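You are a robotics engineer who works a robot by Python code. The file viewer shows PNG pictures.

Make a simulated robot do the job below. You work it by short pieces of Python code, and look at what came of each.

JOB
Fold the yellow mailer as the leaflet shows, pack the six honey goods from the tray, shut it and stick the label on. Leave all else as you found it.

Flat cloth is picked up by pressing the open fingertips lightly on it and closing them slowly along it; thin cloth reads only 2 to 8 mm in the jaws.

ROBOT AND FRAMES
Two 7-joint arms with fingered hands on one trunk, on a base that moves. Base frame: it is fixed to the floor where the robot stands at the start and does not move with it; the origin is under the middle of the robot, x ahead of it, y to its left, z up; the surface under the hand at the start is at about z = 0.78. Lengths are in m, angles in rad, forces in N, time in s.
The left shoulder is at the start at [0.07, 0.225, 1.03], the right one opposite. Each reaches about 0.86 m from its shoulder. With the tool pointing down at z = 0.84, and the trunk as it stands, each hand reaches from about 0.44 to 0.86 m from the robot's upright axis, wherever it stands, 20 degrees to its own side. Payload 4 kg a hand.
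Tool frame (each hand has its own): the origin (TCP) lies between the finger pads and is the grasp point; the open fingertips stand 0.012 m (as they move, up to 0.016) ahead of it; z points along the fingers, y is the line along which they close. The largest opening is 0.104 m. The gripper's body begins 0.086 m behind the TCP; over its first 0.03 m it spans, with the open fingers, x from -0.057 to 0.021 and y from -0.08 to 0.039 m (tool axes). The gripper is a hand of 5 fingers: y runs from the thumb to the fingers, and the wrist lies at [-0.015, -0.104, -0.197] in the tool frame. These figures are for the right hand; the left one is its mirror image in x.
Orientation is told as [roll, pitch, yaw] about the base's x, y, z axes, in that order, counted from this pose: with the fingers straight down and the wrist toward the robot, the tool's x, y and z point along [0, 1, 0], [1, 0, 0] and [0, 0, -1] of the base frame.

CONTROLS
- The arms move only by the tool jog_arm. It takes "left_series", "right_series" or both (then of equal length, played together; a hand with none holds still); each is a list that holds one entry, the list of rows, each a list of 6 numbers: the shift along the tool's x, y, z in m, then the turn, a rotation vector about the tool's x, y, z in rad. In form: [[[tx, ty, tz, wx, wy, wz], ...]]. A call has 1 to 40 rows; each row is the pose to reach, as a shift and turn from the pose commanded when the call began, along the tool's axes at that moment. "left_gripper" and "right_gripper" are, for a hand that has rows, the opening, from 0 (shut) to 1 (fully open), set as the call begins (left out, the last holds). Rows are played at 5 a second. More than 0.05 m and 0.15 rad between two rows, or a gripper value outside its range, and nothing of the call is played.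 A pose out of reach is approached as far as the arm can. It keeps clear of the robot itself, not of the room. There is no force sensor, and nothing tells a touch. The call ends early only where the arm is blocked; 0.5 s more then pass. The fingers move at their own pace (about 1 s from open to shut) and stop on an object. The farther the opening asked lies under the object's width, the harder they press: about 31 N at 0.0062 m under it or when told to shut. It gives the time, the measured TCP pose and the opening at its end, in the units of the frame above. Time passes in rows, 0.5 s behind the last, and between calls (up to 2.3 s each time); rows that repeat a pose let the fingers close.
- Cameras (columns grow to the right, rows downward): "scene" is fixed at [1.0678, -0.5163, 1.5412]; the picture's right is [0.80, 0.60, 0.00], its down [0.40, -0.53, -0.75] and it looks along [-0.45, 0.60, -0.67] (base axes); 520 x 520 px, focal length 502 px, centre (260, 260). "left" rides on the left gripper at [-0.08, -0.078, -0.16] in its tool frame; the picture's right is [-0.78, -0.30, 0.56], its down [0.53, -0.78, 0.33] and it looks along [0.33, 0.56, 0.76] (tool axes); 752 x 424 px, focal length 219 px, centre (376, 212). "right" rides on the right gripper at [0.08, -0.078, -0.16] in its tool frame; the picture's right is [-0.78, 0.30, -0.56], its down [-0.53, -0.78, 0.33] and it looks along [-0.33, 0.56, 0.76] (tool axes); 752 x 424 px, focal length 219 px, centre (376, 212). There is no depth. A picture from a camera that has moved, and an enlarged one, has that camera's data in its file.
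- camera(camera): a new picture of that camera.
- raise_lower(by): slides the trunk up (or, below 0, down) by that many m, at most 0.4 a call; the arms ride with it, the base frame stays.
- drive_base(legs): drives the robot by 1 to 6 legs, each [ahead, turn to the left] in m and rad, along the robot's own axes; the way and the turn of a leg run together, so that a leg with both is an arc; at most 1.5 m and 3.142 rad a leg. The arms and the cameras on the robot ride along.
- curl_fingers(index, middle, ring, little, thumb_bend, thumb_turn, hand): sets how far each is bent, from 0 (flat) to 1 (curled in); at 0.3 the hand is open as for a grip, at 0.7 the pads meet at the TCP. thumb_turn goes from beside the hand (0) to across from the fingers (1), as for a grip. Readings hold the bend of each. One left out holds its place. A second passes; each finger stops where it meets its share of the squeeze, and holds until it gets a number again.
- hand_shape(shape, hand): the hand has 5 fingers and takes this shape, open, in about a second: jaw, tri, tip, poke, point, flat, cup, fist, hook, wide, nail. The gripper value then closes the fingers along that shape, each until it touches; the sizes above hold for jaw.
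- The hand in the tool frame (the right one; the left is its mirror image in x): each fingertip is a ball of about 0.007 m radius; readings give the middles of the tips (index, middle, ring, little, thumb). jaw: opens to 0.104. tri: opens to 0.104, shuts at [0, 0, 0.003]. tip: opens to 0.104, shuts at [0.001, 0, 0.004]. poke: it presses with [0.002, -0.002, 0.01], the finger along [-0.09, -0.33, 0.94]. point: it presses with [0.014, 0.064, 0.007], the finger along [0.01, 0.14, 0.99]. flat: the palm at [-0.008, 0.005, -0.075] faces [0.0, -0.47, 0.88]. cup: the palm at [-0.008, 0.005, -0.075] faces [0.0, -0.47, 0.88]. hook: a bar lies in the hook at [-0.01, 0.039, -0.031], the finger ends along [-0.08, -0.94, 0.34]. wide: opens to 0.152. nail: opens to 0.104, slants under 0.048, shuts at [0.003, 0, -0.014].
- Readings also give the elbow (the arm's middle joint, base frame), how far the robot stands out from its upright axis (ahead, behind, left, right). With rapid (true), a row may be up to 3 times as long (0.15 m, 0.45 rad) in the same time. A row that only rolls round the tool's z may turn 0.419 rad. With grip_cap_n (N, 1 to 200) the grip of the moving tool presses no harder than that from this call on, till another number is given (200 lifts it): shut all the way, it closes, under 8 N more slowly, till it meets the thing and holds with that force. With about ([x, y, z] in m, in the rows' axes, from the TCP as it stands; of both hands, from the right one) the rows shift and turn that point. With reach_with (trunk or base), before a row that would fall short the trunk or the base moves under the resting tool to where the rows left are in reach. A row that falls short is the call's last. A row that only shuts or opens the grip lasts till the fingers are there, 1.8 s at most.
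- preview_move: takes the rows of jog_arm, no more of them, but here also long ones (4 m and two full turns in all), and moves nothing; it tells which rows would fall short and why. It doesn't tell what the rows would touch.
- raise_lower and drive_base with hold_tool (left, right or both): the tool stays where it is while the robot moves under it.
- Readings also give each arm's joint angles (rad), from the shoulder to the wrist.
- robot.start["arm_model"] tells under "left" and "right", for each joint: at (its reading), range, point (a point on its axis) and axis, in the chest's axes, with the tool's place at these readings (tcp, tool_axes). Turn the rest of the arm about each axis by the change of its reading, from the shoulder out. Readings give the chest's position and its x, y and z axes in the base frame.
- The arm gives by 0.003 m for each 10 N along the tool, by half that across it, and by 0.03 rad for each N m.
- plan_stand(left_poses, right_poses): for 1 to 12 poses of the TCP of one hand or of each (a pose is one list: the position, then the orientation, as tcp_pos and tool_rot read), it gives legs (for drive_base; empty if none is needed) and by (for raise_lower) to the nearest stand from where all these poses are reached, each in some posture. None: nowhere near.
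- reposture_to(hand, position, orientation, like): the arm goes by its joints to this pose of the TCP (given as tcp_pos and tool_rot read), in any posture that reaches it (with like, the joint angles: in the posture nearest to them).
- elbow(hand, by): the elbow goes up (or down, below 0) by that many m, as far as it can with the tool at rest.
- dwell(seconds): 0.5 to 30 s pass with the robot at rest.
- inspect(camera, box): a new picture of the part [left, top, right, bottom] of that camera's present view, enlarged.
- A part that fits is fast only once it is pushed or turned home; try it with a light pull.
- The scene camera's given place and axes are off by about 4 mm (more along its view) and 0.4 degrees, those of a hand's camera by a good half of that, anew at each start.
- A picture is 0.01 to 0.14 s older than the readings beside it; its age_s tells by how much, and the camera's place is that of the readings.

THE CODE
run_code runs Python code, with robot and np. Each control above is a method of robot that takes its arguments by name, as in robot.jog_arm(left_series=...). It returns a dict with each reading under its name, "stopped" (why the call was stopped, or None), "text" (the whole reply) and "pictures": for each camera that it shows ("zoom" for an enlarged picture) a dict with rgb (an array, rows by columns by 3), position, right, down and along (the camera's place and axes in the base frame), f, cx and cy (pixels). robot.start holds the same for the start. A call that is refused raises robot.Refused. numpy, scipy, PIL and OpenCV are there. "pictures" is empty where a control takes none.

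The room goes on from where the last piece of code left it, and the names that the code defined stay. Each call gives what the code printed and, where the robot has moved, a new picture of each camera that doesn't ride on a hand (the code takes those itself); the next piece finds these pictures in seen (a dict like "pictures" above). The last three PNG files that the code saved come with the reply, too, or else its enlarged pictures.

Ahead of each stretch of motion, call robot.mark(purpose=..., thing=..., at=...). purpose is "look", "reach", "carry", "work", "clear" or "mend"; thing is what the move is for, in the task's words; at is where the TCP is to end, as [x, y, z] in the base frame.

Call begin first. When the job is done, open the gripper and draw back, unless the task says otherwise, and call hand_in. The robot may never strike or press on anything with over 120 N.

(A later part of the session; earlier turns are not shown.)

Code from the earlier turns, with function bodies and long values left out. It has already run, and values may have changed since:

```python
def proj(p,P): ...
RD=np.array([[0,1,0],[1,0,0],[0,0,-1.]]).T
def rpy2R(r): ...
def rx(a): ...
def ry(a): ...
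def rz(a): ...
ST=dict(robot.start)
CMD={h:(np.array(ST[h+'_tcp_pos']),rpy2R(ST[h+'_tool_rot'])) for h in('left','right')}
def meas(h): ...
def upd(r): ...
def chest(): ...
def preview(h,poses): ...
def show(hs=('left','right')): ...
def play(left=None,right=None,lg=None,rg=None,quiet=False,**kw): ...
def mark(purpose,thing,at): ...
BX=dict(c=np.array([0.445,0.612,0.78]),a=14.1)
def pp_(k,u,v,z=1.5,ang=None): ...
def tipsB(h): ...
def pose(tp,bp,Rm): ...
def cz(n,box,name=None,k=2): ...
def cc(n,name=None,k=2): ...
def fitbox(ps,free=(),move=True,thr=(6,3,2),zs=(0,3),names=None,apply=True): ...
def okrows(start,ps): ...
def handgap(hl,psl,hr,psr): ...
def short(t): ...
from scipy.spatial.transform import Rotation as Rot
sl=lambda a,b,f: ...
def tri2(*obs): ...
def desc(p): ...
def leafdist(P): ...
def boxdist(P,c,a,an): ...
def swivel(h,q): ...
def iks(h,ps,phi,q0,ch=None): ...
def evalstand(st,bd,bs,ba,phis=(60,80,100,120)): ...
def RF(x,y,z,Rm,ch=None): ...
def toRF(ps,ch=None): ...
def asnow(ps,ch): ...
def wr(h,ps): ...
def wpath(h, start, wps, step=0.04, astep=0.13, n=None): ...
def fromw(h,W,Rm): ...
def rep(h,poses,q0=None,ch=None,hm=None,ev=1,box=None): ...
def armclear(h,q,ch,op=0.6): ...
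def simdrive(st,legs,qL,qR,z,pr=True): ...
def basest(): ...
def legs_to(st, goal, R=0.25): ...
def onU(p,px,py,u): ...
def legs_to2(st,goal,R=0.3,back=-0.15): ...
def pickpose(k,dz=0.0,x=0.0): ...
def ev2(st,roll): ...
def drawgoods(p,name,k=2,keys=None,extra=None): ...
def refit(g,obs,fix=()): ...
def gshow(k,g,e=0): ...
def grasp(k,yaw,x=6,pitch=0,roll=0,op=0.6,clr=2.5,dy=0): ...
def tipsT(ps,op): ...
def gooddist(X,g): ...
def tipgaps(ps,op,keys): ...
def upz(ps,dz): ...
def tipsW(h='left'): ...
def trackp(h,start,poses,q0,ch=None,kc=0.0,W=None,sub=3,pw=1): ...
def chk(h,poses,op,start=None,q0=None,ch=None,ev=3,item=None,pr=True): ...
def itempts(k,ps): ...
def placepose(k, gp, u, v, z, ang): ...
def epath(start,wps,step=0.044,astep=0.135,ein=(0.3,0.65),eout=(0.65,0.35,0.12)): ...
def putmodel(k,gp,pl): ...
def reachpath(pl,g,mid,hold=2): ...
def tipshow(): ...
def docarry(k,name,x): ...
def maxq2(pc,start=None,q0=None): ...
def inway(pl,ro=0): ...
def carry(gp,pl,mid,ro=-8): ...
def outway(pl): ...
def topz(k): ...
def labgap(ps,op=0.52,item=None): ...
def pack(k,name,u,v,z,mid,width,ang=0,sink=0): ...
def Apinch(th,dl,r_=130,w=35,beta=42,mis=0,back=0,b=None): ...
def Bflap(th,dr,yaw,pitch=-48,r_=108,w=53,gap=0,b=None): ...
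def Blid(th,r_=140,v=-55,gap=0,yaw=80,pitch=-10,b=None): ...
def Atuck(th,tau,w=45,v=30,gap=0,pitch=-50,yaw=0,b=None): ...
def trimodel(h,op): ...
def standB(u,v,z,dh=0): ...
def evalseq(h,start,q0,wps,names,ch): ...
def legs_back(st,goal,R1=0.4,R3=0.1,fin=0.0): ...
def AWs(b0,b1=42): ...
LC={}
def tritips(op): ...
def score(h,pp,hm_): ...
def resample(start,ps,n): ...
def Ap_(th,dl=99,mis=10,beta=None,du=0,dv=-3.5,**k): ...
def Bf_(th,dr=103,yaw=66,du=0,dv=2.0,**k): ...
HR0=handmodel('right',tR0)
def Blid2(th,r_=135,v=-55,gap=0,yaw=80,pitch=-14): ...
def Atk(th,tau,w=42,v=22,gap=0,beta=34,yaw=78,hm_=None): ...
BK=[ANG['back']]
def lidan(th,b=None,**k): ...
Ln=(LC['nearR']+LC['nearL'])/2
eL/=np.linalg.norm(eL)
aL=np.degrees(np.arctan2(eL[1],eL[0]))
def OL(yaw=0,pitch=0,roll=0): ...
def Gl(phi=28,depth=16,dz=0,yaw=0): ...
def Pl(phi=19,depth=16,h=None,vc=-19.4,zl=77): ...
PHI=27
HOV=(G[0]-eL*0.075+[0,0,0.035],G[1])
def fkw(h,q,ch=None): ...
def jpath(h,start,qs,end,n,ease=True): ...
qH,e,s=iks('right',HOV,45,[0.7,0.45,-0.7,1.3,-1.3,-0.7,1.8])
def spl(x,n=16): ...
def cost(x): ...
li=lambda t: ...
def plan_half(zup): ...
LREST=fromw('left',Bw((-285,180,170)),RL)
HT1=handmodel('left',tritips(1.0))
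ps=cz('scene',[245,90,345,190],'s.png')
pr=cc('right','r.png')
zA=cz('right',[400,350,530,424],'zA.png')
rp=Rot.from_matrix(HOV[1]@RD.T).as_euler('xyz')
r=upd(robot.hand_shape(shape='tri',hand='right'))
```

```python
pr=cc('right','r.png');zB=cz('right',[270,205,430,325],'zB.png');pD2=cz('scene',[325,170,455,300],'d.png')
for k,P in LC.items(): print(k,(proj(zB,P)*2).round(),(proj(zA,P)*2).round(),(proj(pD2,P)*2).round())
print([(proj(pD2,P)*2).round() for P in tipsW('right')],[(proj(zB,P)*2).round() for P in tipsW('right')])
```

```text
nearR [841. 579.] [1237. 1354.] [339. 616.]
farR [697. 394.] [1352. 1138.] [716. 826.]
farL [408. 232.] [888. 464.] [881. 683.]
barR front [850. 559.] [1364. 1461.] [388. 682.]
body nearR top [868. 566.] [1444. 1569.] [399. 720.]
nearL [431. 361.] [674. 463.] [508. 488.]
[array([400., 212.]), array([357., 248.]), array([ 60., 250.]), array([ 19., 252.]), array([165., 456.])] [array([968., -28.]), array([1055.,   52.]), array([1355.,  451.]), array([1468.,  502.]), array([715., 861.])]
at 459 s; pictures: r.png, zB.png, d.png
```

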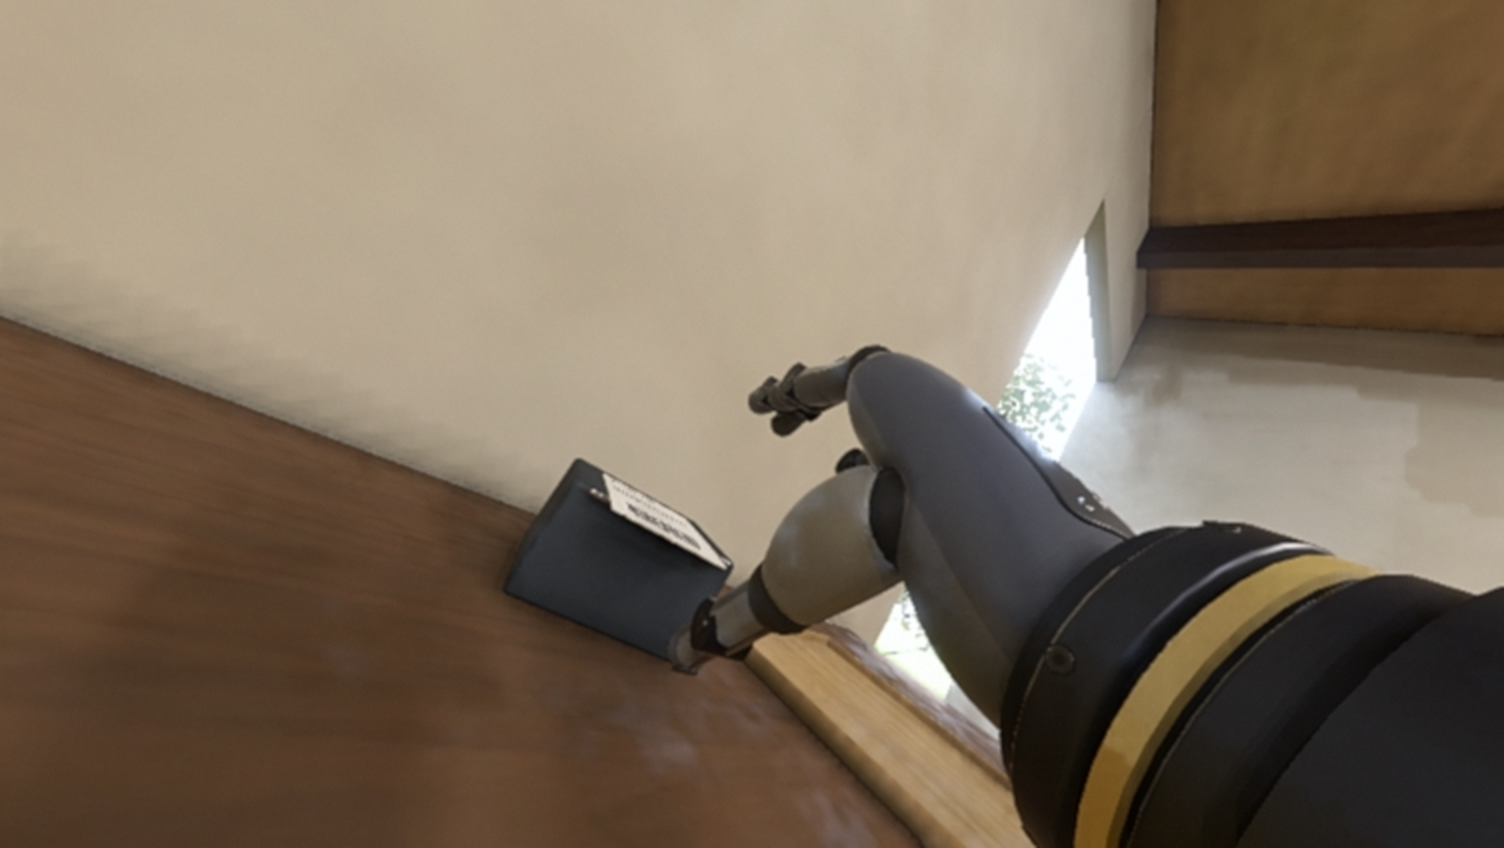

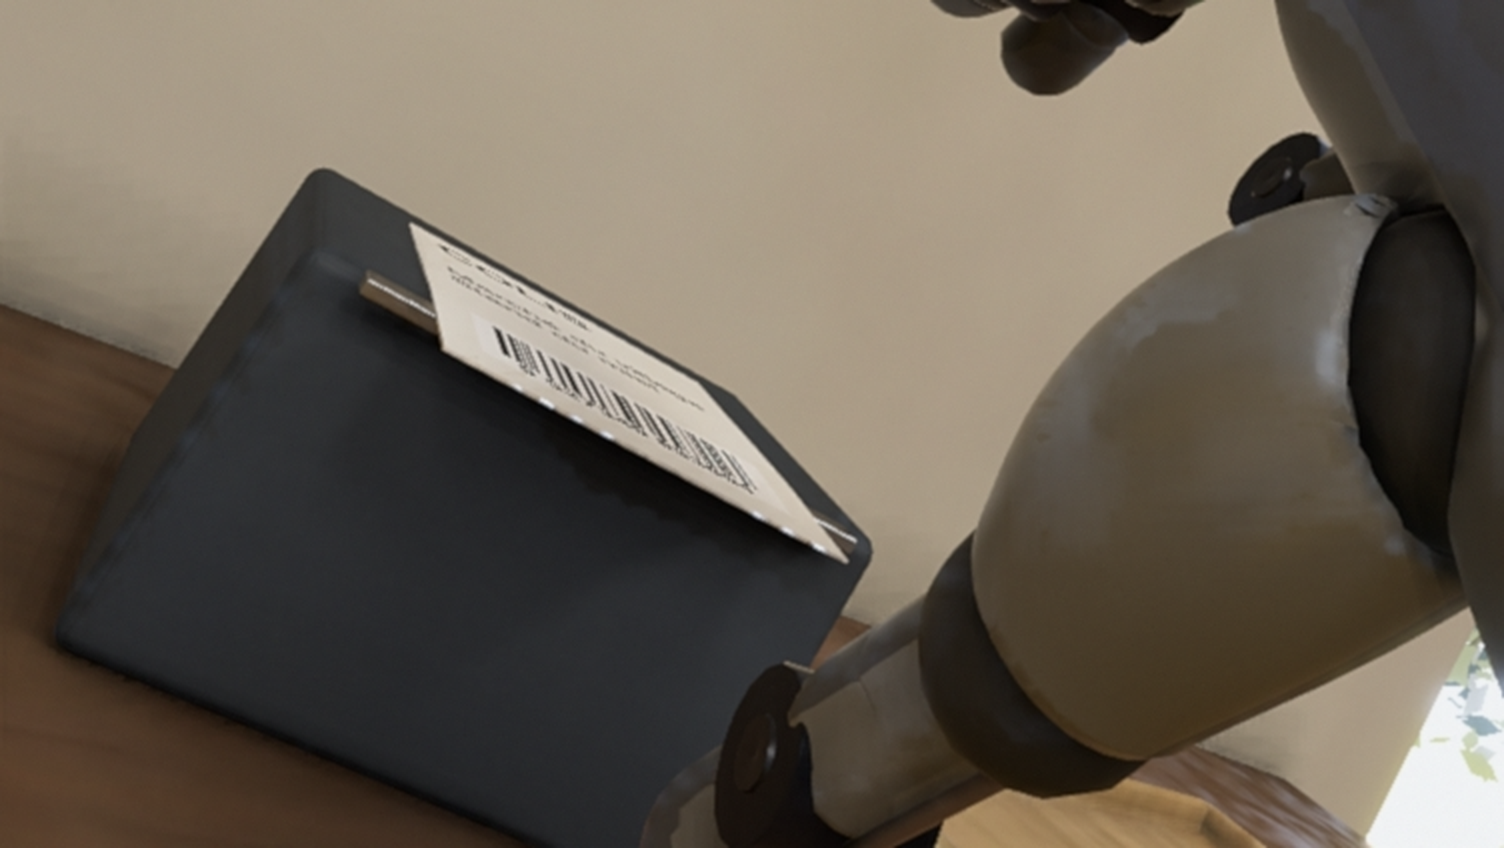

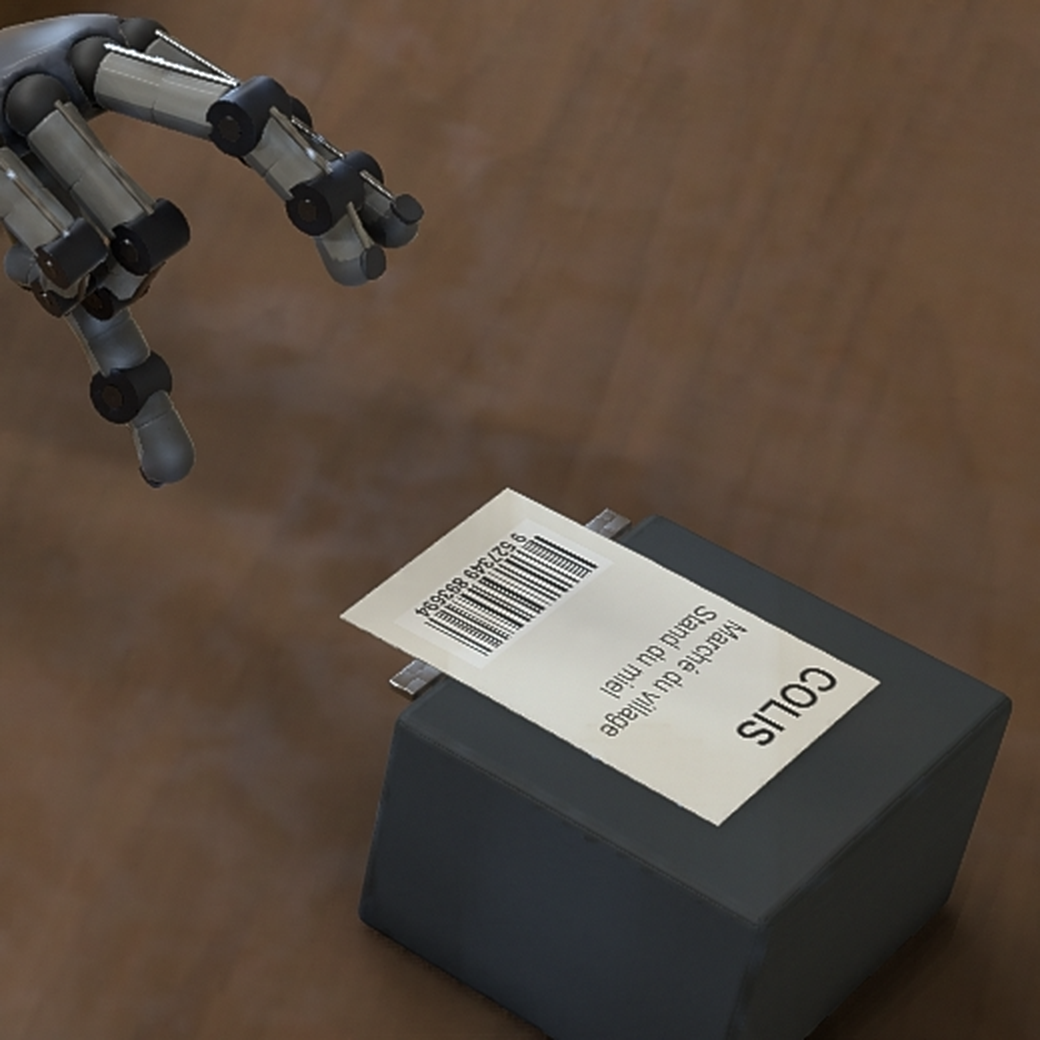

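```python
def toL(P): 
    d=(np.asarray(P)-Ln)*1000;return d@rz(aL)
obs={'nearR':[(zB,847,562),(pD2,340,616)],'nearL':[(zB,442,350),(pD2,507,488),(zA,670,413)],'farL':[(zB,410,223),(pD2,881,683),(zA,879,417)],'farR':[(zB,700,382),(pD2,718,826)],
 'barL':[(zB,368,279),(pD2,607,508)]}
LC2={}
for k,o in obs.items():
    X,e=tri2(*o[:2]);LC2[k]=X;print(k,toL(X).round(1),e,toL(tri2(*o)[0]).round(1))
X,e=tri2((zB,1046,50),(pD2,354,257));print('middle',toL(X).round(1),e,toL(tipsW('right')[1]).round(1))
X,e=tri2((pr,686,650),(pD2,166,457));print('thumb',toL(X).round(1),e,toL(tipsW('right')[4]).round(1))
z3=cz('right',[295,228,375,290],'z3.png')
```

```text
nearR [  1.8 -39.1   2.1] [0.8, 0.8] [  1.8 -39.1   2.1]
nearL [ 0.5 37.2  1.6] [0.7, 0.7] [-0.6 39.3  1.7]
farL [114.   37.9   2.2] [0.8, 0.8] [113.3  39.8   2.5]
farR [114.9 -38.3   2.9] [1.0, 1.0] [114.9 -38.3   2.9]
barL [24.3 49.1  1.7] [0.8, 0.8] [24.3 49.1  1.7]
middle [-30.5  -8.8  85.1] [1.3, 1.3] [-30.8  -9.1  86.6]
thumb [-84.5   0.9 -15.5] [0.8, 0.8] [-84.9  -0.1 -15.4]
at 459 s; pictures: z3.png
```

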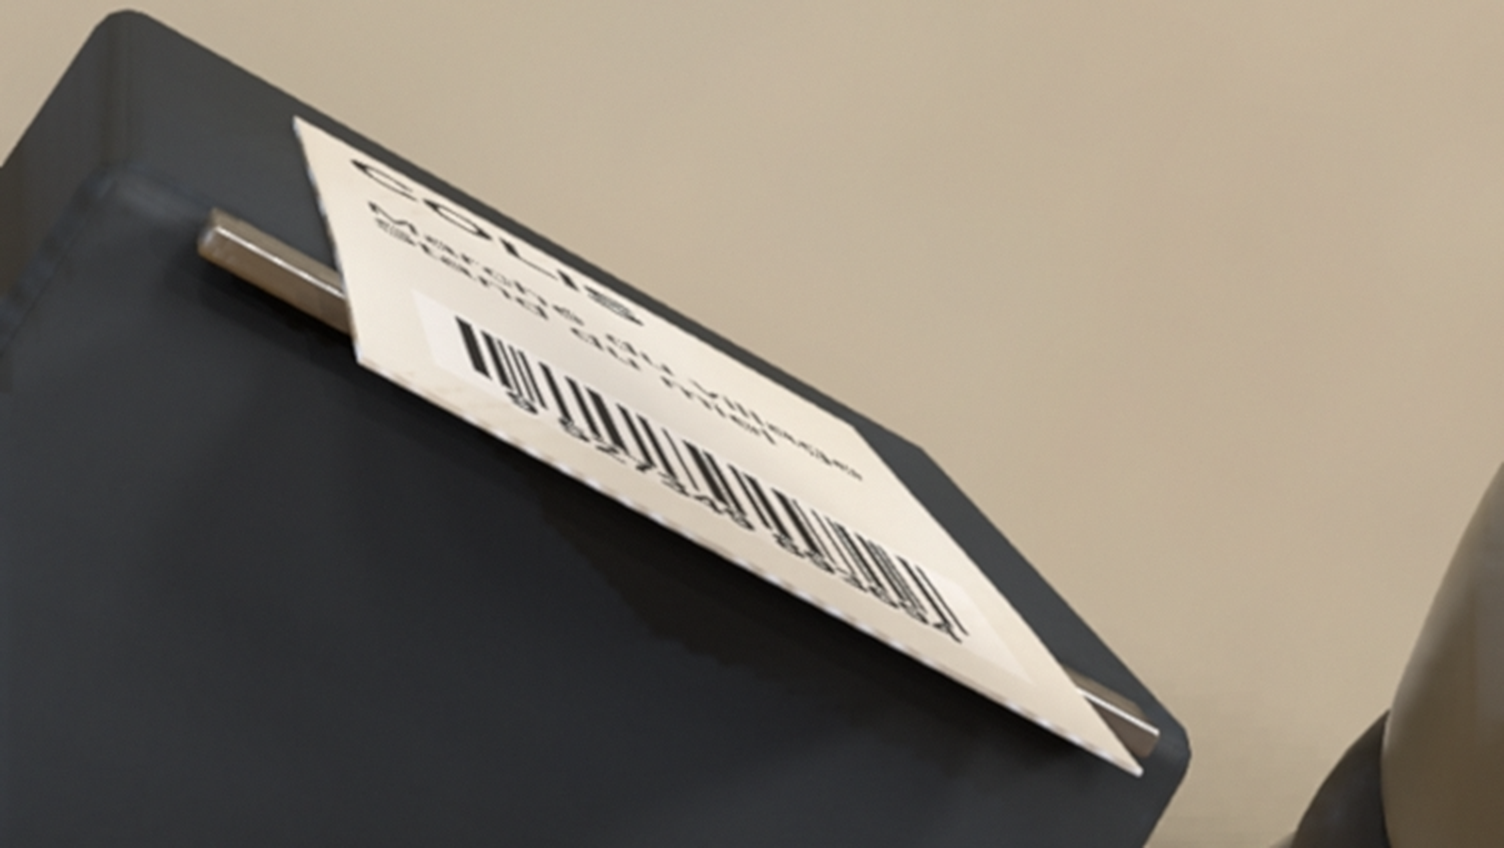

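```python
G=Gl(PHI,depth=15.5,dz=3.0);G=(G[0]+rz(aL)@np.array([0,-0.0005,0]),G[1])
pre=(G[0]-eL*0.028+[0,0,0.004],G[1])
p=epath(HOV,[pre,G],step=0.02,ein=(0.4,0.8),eout=(0.7,0.4,0.15))
chk('right',p,0.3,ev=3);t=preview('right',p);print(short(t))
if t.startswith('every'):
    mark('reach','label',G[0]);r=play(right=p,rg=0.3)
    print(toL(tipsW('right')).round(1))
```

```text
0 [ 238. -416.  106.] [ 0.6   0.52 -0.63  1.26 -1.07 -0.93  1.72] e0.0 sw48 wd541 leaf169 armbox149 armtable59 hand98 m0.92 camera
3 [ 278. -438.   82.] [ 0.73  0.45 -0.67  0.94 -1.21 -0.82  1.94] e0.1 sw49 wd589 leaf187 armbox169 armtable35 hand128 m0.85 camera
6 [ 299. -449.   79.] [ 0.81  0.41 -0.7   0.76 -1.28 -0.78  2.06] e0.0 sw50 wd609 leaf199 armbox180 armtable32 hand147 m0.73 camera
n 7 worst: e0.1 wd 541..609 leaf169 armbox149 armtable32 hand98(@0) m0.73 q [ 0.81  0.41 -0.7   0.76 -1.28 -0.78  2.06] sw50
every row is in reach
right tcp [0.779  0.2965 0.8582] rpy [  0.3 -63.1  -8.9] err mm [-0.8 -1.1 -1.1] deg [ 0.1 -0.2  0.1] gap 0.0309 q [ 0.81  0.42 -0.7   0.77 -1.28 -0.78  2.05]
[[ 25.7   7.5  20.3]
 [ 26.2 -10.3  21.2]
 [-41.3 -26.7  22.6]
 [-47.4 -38.3  24.3]
 [  5.1  -2.2 -17.6]]
at 461 s; pictures: scene
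```

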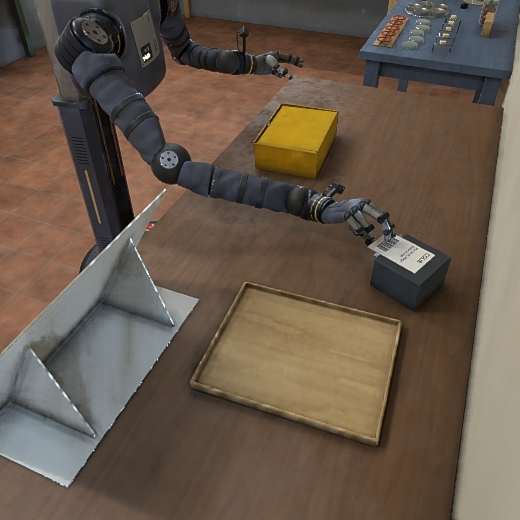

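```python
zB=cz('right',[300,205,440,325],'zB.png');pD2=cz('scene',[345,200,435,290],'d.png')
```

```text
at 461 s; pictures: zB.png, d.png
```

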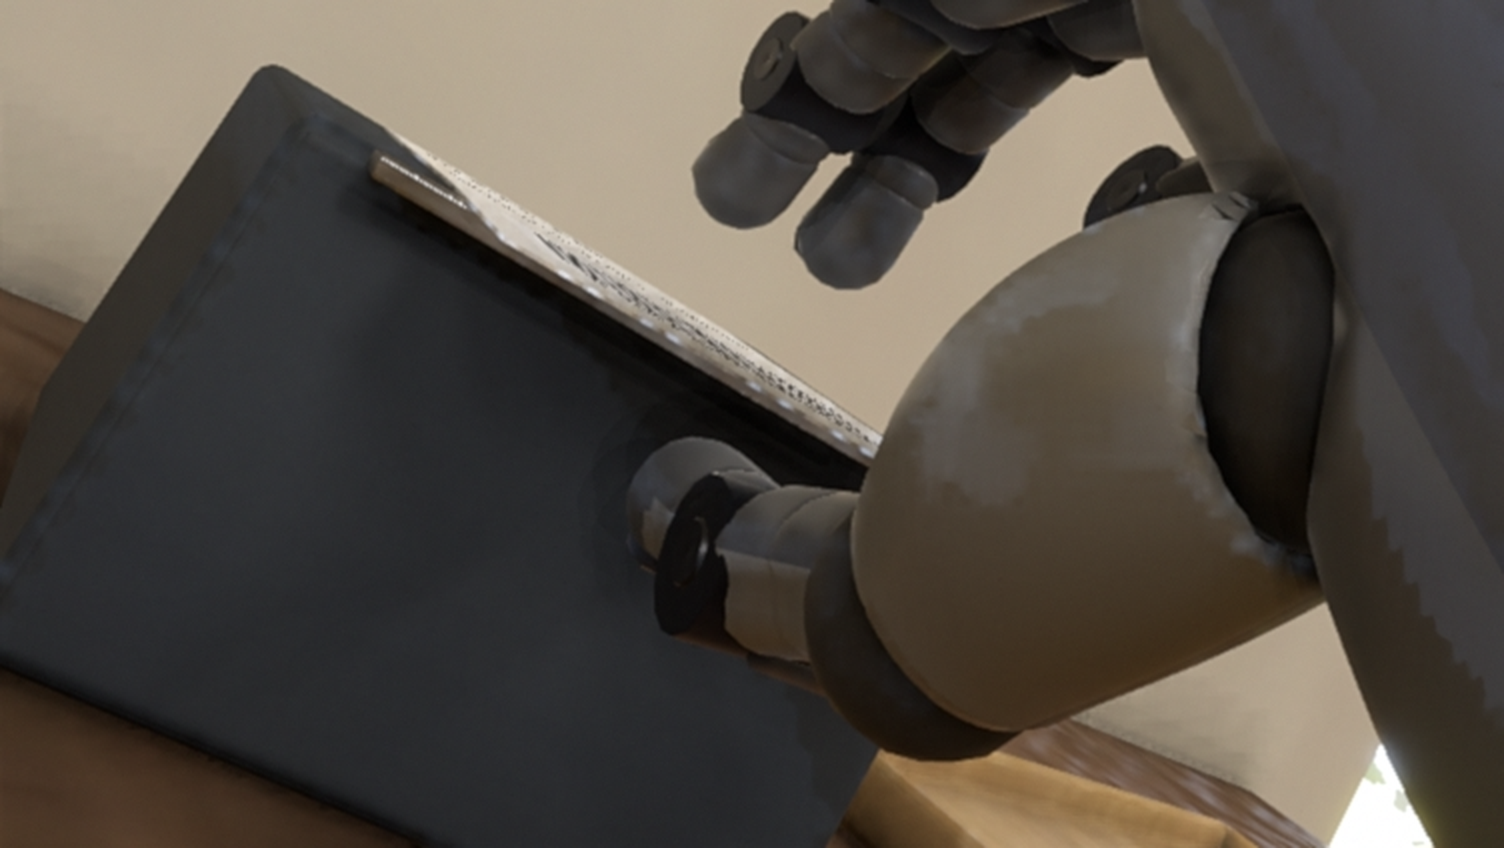

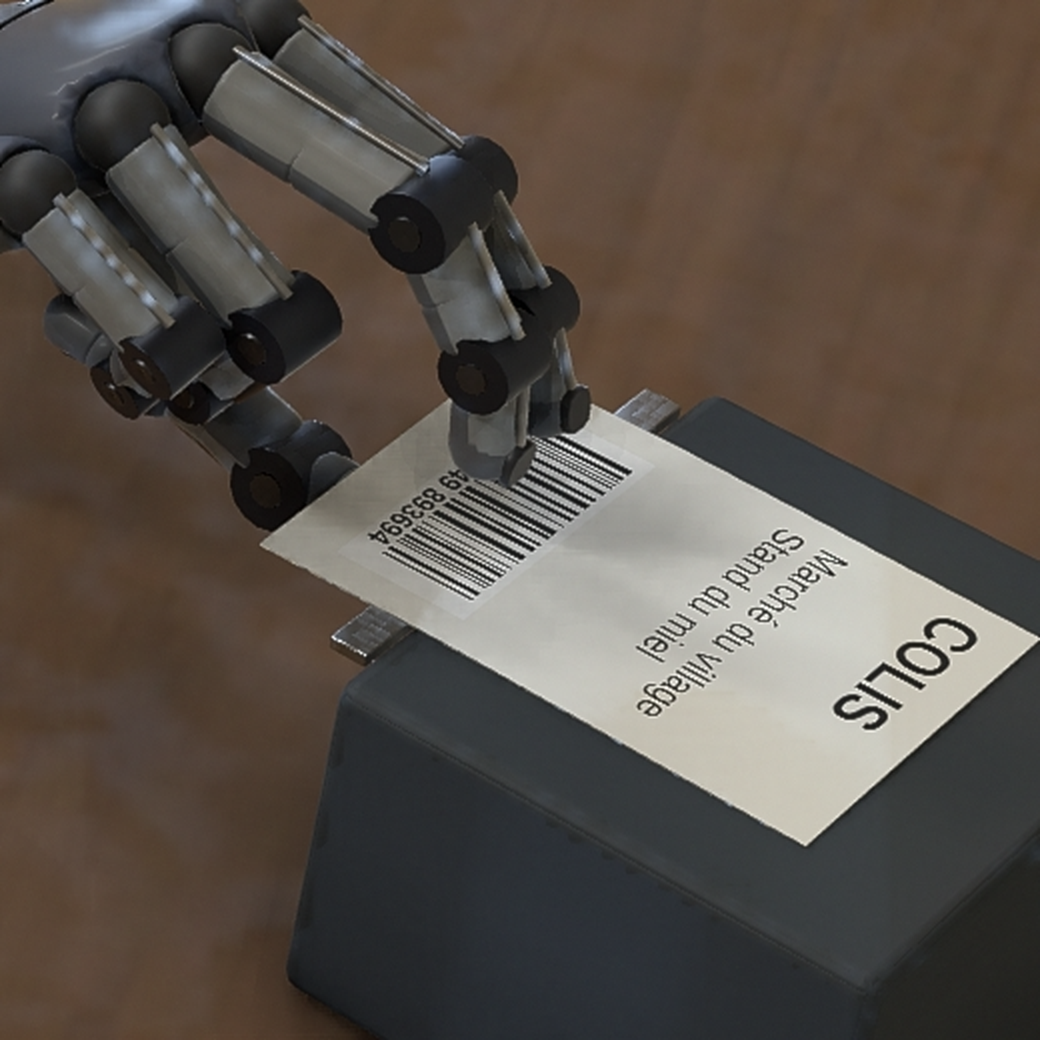

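```python
G2=(G[0]+rz(aL)@np.array([0.0005,0.001,0.003]),G[1])
mark('reach','label',G2[0]);r=play(right=[G2]*4,rg=0.0,grip_cap_n=12)
print(toL(tipsW('right')).round(1),ST['right_bend'])
```

```text
right tcp [0.7803 0.2984 0.8622] rpy [  0.3 -63.1  -9. ] err mm [-0.1 -0.1 -0.1] deg [ 0.1 -0.2  0. ] gap 0.0002 q [ 0.81  0.42 -0.7   0.78 -1.27 -0.78  2.04]
[[ 18.3   9.   10.2]
 [ 18.7  -9.1  10.9]
 [-39.5 -24.6  26.1]
 [-46.4 -36.1  28.3]
 [ 13.1   0.2  -2.3]] [0.7, 0.7, 0.95, 0.96, 0.7, 1.0]
at 463 s; pictures: scene
```

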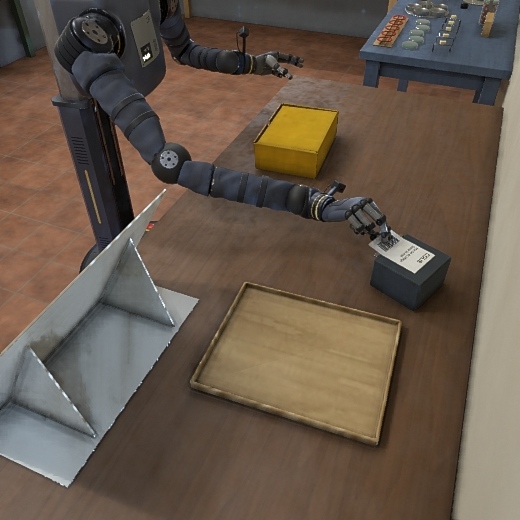

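```python
zB=cz('right',[300,205,440,325],'zB.png');pD2=cz('scene',[350,205,440,295],'d.png')
```

```text
at 463 s; pictures: zB.png, d.png
```

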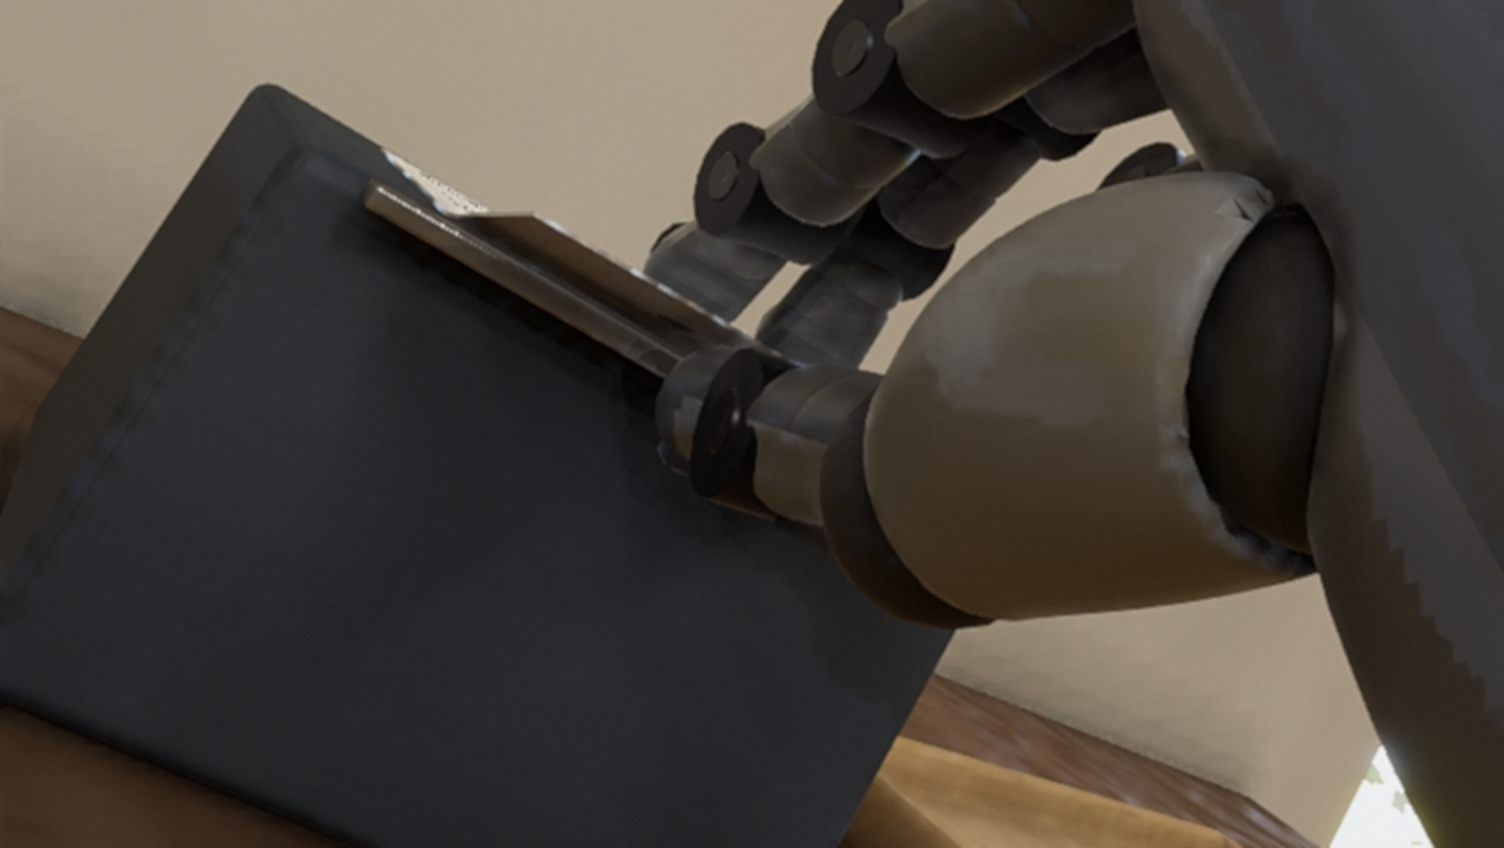

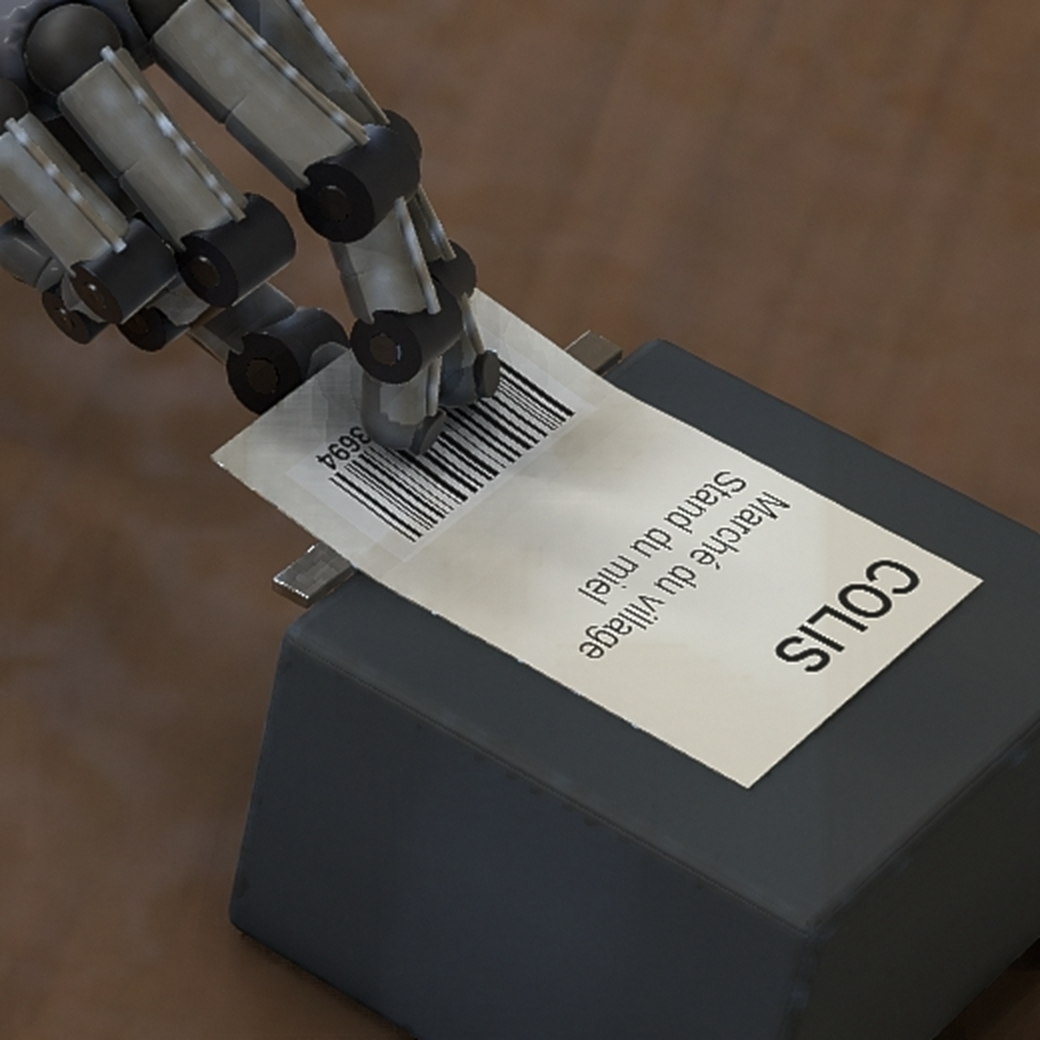

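```python
def shL(p,d,dp=0): return (p[0]+rz(aL)@np.array(d)/1000,rz(aL)@ry(dp)@rz(aL).T@p[1])
p=[shL(G2,d,dp) for d,dp in [((0.7,0,4),0),((2.5,0,11),0),((4,0,20),0),((5,0,31),-1),((5,0,43),-2),((4,0,53),-3),((3,0,58),-3)]]
t=preview('right',p);print(short(t))
if t.startswith('every'):
    mark('work','label',p[-1][0]);r=play(right=p)
    print(toL(tipsW('right')).round(1),ST['right_bend'])
```

```text
every row is in reach
right tcp [0.7831 0.298  0.9209] rpy [ -0.7 -65.9  -8.1] err mm [-0.3 -0.   0.6] deg [-0.3  0.1  0. ] gap 0.0002 q [ 0.82  0.46 -0.65  0.93 -1.2  -0.78  1.88]
[[ 21.    9.3  67.6]
 [ 19.7  -7.3  69.8]
 [-45.9 -24.3  89.9]
 [-50.9 -36.8  89.8]
 [ 16.5  -0.2  59.5]] [0.7, 0.71, 1.0, 1.0, 0.7, 1.0]
at 465 s; pictures: scene
```

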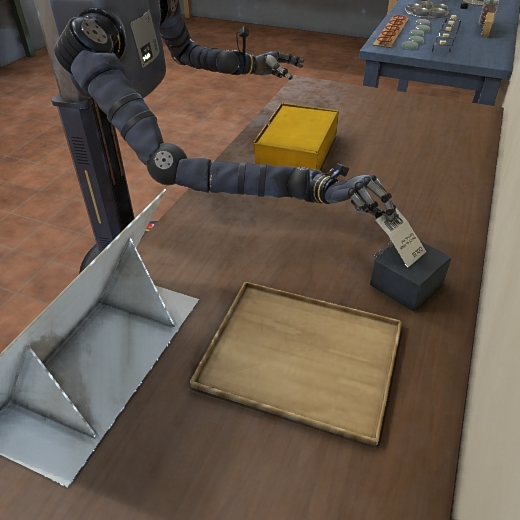

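```python
zB=cz('right',[270,205,430,345],'zB.png');pD2=cz('scene',[345,190,460,305],'d.png')
```

```text
at 465 s; pictures: zB.png, d.png
```

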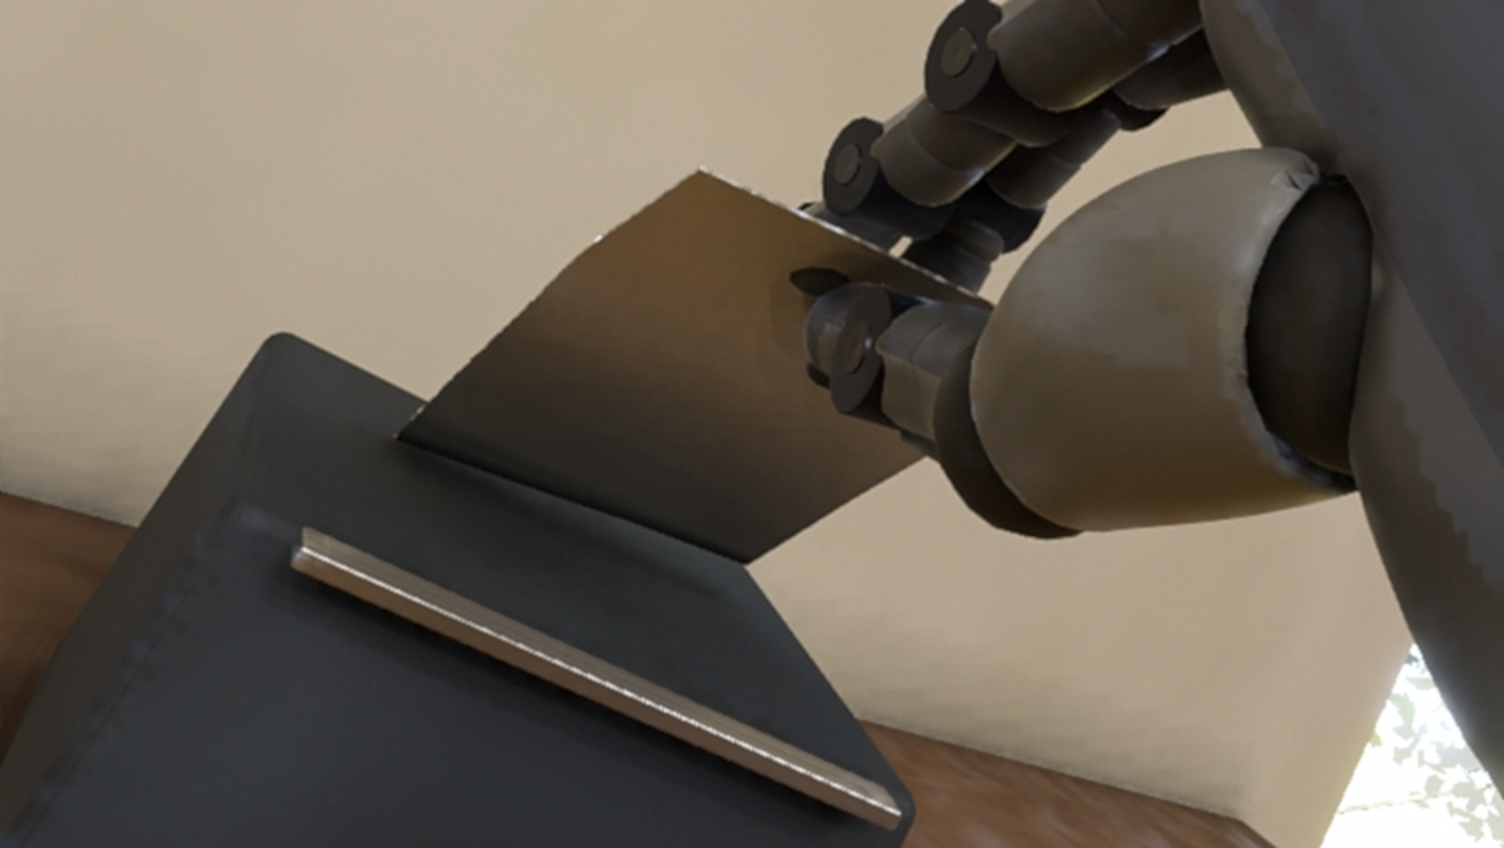

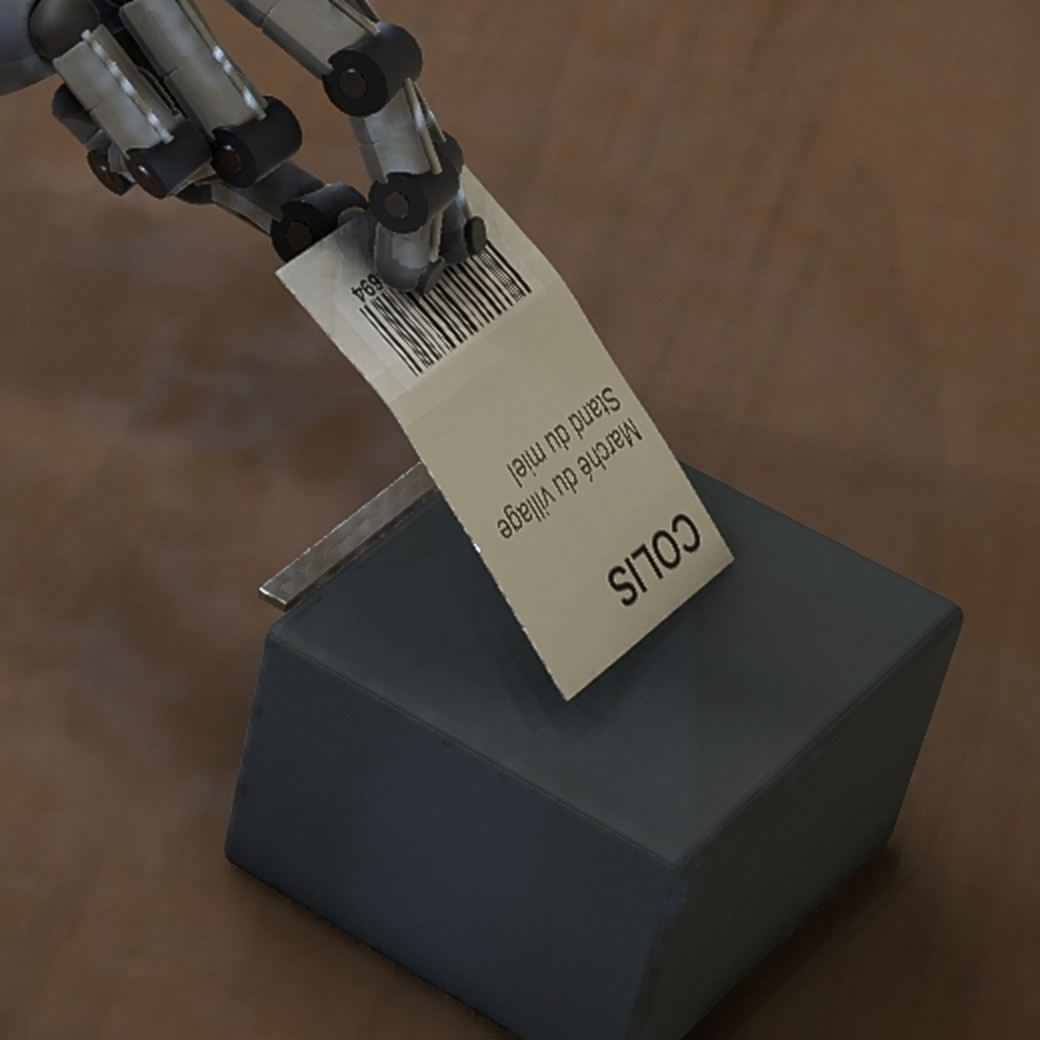

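```python
def toT(P,h='right'):
    p,Rm=meas(h);return ((np.asarray(P)-p)@Rm)*1000
obs={'nearL':[(zB,700,168),(pD2,461,160)],'hingeL':[(zB,578,257),(pD2,567,283)],'farL':[(zB,396,438),(pD2,735,559)],'farR':[(zB,747,563),(pD2,568,701)]}
LH={}
for k,o in obs.items():
    X,e=tri2(*o);LH[k]=X;print(k,toL(X).round(1),toT(X).round(1),e)
print(np.array(ST['right_fingertips'])*1000)
for a,b in(('nearL','hingeL'),('hingeL','farL'),('farL','farR')): d=toL(LH[b])-toL(LH[a]);print(a,b,np.linalg.norm(d).round(1),'slope',np.degrees(np.arcsin(d[2]/np.linalg.norm(d))).round(1),'yaw',np.degrees(np.arctan2(d[1],d[0])).round(1))
```

```text
nearL [ 8.1 33.9 69.3] [33.5 -0.6 -8.4] [1.1, 1.1]
hingeL [39.7 34.6 50.4] [34.3 -4.9 28.2] [0.6, 0.6]
farL [96.1 32.8  3.4] [ 32.6 -24.9  98.8] [0.5, 0.5]
farR [ 99.9 -42.4  10.6] [-42.6 -17.1  99.4] [0.9, 0.9]
[[  8.9   3.1   4.1]
 [ -7.7   4.4   2. ]
 [-24.8  -4.  -66. ]
 [-37.3  -6.2 -70.6]
 [ -0.6  -6.2   3.3]]
nearL hingeL 36.8 slope -30.8 yaw 1.3
hingeL farL 73.4 slope -39.8 yaw -1.9
farL farR 75.6 slope 5.5 yaw -87.1
at 465 s; pictures: none, as the robot has not moved
```

```python
ps=cz('scene',[245,90,345,190],'s.png')
BK[0]=91;fitbox([ps],free=('lid','back','front'),apply=False,thr=(6,3,2))
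print('lid top z at u=-57,57',[pp_('lid',163.8+r_,0,0).round(1) for r_ in(30,144)],'lid ends',pp_('lid',163.8,0,0).round(1),pp_('lid',332.6,0,0).round(1))
FE=(toT(LH['farL'])+toT(LH['farR']))/2;print(FE)
RH=rz(BX['a'])@rx(5.0)@ry(-66)@RD
for k,X in LH.items(): print(k,(rz(BX['a']).T@RH@toT(X)).round(1))
RH=rz(BX['a']-1.5)@rx(5.5)@ry(-66)@RD
H1=pose(FE,[57,-19.4,77+18],RH);print(desc(H1))
C0=CMD['right'];U=shL(C0,(-18,6,24))
Mid=sl(U,H1,0.55);Mid=fromw('right',(wr('right',U)*0.45+wr('right',H1)*0.55)+[0,0,0.014],Mid[1])
pc=epath(C0,[U,Mid,H1],step=0.034,ein=(0.3,0.6,0.85),eout=(0.8,0.55,0.3,0.12))
item=np.array([toT(X) for X in LH.values()])
chk('right',pc,0.0,ev=2,item=item);print(short(preview('right',pc)),okrows(C0,pc))
print([round((p[0]+p[1]@FE/1000)[2]*1000-780) for p in pc]);print([handgap(HT1,LREST,HR0,p)[0] for p in pc[-3:]])
```

```text
fit dxy,da [ 0.64 -0.24  0.01] {'lid': 88.4, 'back': 92.3, 'front': 85.1} n [408] of [458] med 0.21
lid top z at u=-57,57 [array([55.1,  0. , 78.6]), array([-58.9,   0. ,  77.2])] lid ends [85.   0.  78.9] [-83.7   0.   76.9]
[ -4.9871 -20.9599  99.0874]
nearL [-7.9 33.1  5.8]
hingeL [ 23.7  35.6 -12.9]
farL [ 80.1  37.9 -59.8]
farR [ 83.9 -37.5 -59.5]
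([-25.0, -18.0, 155.0], [-14.0, -65.0, 13.0])
0 [ 299. -446.  149.] [ 0.8   0.47 -0.64  0.97 -1.17 -0.78  1.84] e0.0 sw47 wd585 leaf183 armbox184 armtable90 hand155 m0.87 camera
2 [ 272. -415.  166.] [ 0.72  0.5  -0.6   1.21 -1.07 -0.84  1.67] e0.2 sw46 wd549 leaf173 armbox165 armtable89 hand128 m0.90 camera
4 [ 231. -361.  169.] [ 0.61  0.5  -0.6   1.45 -1.01 -0.92  1.56] e0.2 sw45 wd506 leaf173 armbox129 armtable69 hand88 m0.90 camera
6 [ 193. -306.  171.] [ 0.53  0.47 -0.63  1.62 -1.01 -0.99  1.48] e0.2 sw42 wd470 leaf182 armbox92 armtable55 hand66 m0.87 camera
8 [ 154. -251.  172.] [ 0.47  0.42 -0.67  1.76 -1.04 -1.05  1.41] e0.2 sw39 wd440 leaf197 armbox60 armtable46 hand58 m0.76 wrist
10 [ 114. -197.  172.] [ 0.42  0.35 -0.74  1.85 -1.09 -1.11  1.36] e0.2 sw35 wd416 leaf216 armbox40 armtable42 hand38 m0.66 wrist
12 [  74. -143.  169.] [ 0.37  0.27 -0.82  1.92 -1.17 -1.15  1.33] e0.2 sw30 wd401 leaf240 armbox52 armtable44 hand45 m0.60 wrist
14 [ 32. -91. 164.] [ 0.32  0.19 -0.92  1.94 -1.26 -1.19  1.31] e0.2 sw25 wd395 leaf268 armbox79 armtable50 hand34 m0.57 item
16 [ -5. -43. 158.] [ 0.28  0.11 -1.01  1.93 -1.34 -1.21  1.32] e0.1 sw20 wd398 leaf296 armbox108 armtable62 hand20 m0.52 item
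18 [-22. -21. 155.] [ 0.27  0.08 -1.06  1.91 -1.39 -1.22  1.32] e0.0 sw18 wd402 leaf310 armbox122 armtable69 hand17 m0.48 item
19 [-25. -18. 155.] [ 0.26  0.07 -1.06  1.91 -1.39 -1.22  1.32] e0.0 sw18 wd402 leaf312 armbox124 armtable70 hand16 m0.47 item
n 20 worst: e0.2 wd 395..585 leaf172 armbox40 armtable42 hand16(@19) m0.47 q [ 0.26  0.07 -1.06  1.91 -1.39 -1.22  1.32] sw18
every row is in reach True
[90, 105, 107, 109, 110, 111, 111, 112, 112, 112, 112, 111, 110, 107, 105, 102, 99, 97, 96, 95]
[75, 66, 62]
at 465 s; pictures: scene, s.png
```

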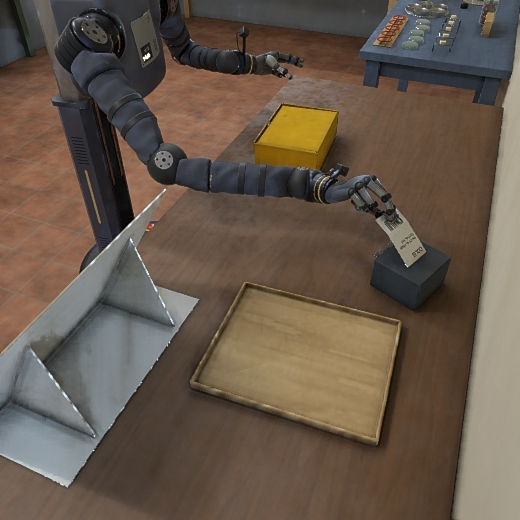

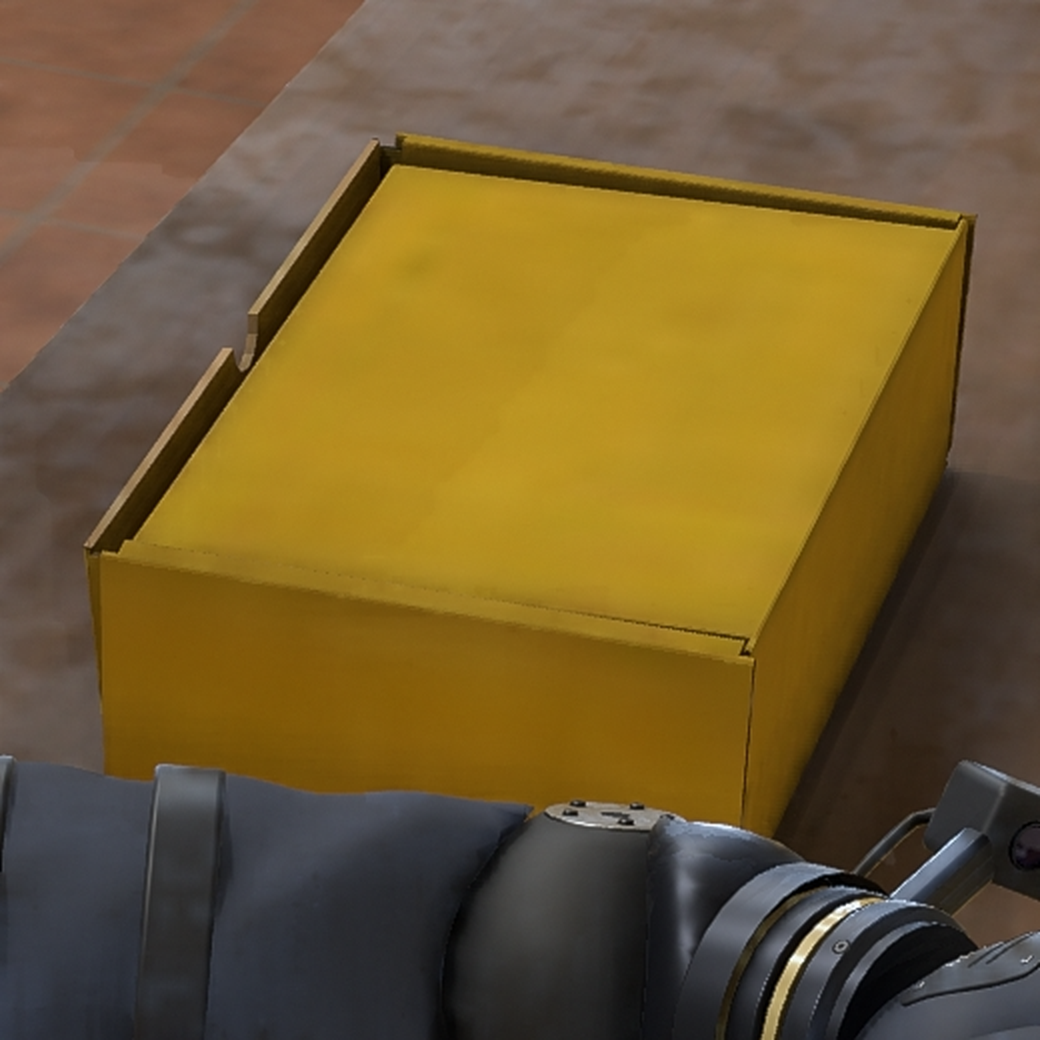

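```python
H1=upz(H1,0.008)
Mid=sl(U,H1,0.55);Mid=fromw('right',(wr('right',U)*0.45+wr('right',H1)*0.55)+[0,0,0.014],Mid[1])
pc=epath(C0,[U,Mid,H1],step=0.034,ein=(0.3,0.6,0.85),eout=(0.8,0.55,0.3,0.12))
t=preview('right',pc);print(short(t))
if t.startswith('every'):
    mark('carry','label',H1[0]);r=play(right=pc)
    print(tipsB('right').round(1),ST['right_bend'])
```

```text
every row is in reach
right tcp [0.3336 0.5986 0.9428] rpy [ 13.2 -65.4   5.5] err mm [ 0.4 -0.3 -0.1] deg [-0.  0.  0.] gap 0.0002 q [ 0.33  0.09 -1.11  1.93 -1.34 -1.29  1.31]
[[-19.5  -9.8 164.6]
 [-20.  -28.1 164.3]
 [-87.3 -43.7 183.4]
 [-92.7 -56.  182. ]
 [-25.  -17.7 154.6]] [0.7, 0.7, 1.0, 1.0, 0.71, 1.0]
at 469 s; pictures: scene
```

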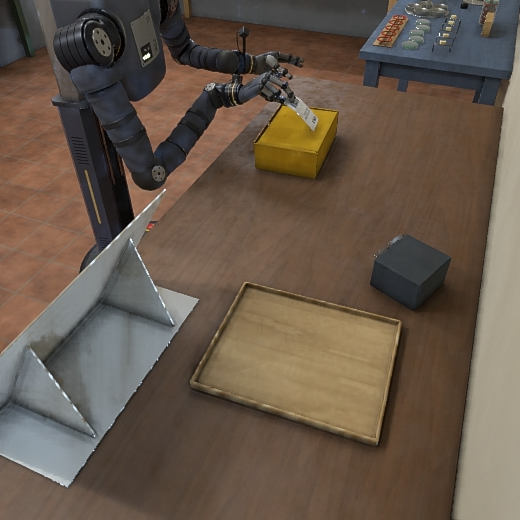

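```python
pr=cc('right','r.png');zB=cz('right',[250,195,430,355],'zB.png');ps=cz('scene',[245,80,345,180],'s.png')
```

```text
at 469 s; pictures: r.png, zB.png, s.png
```

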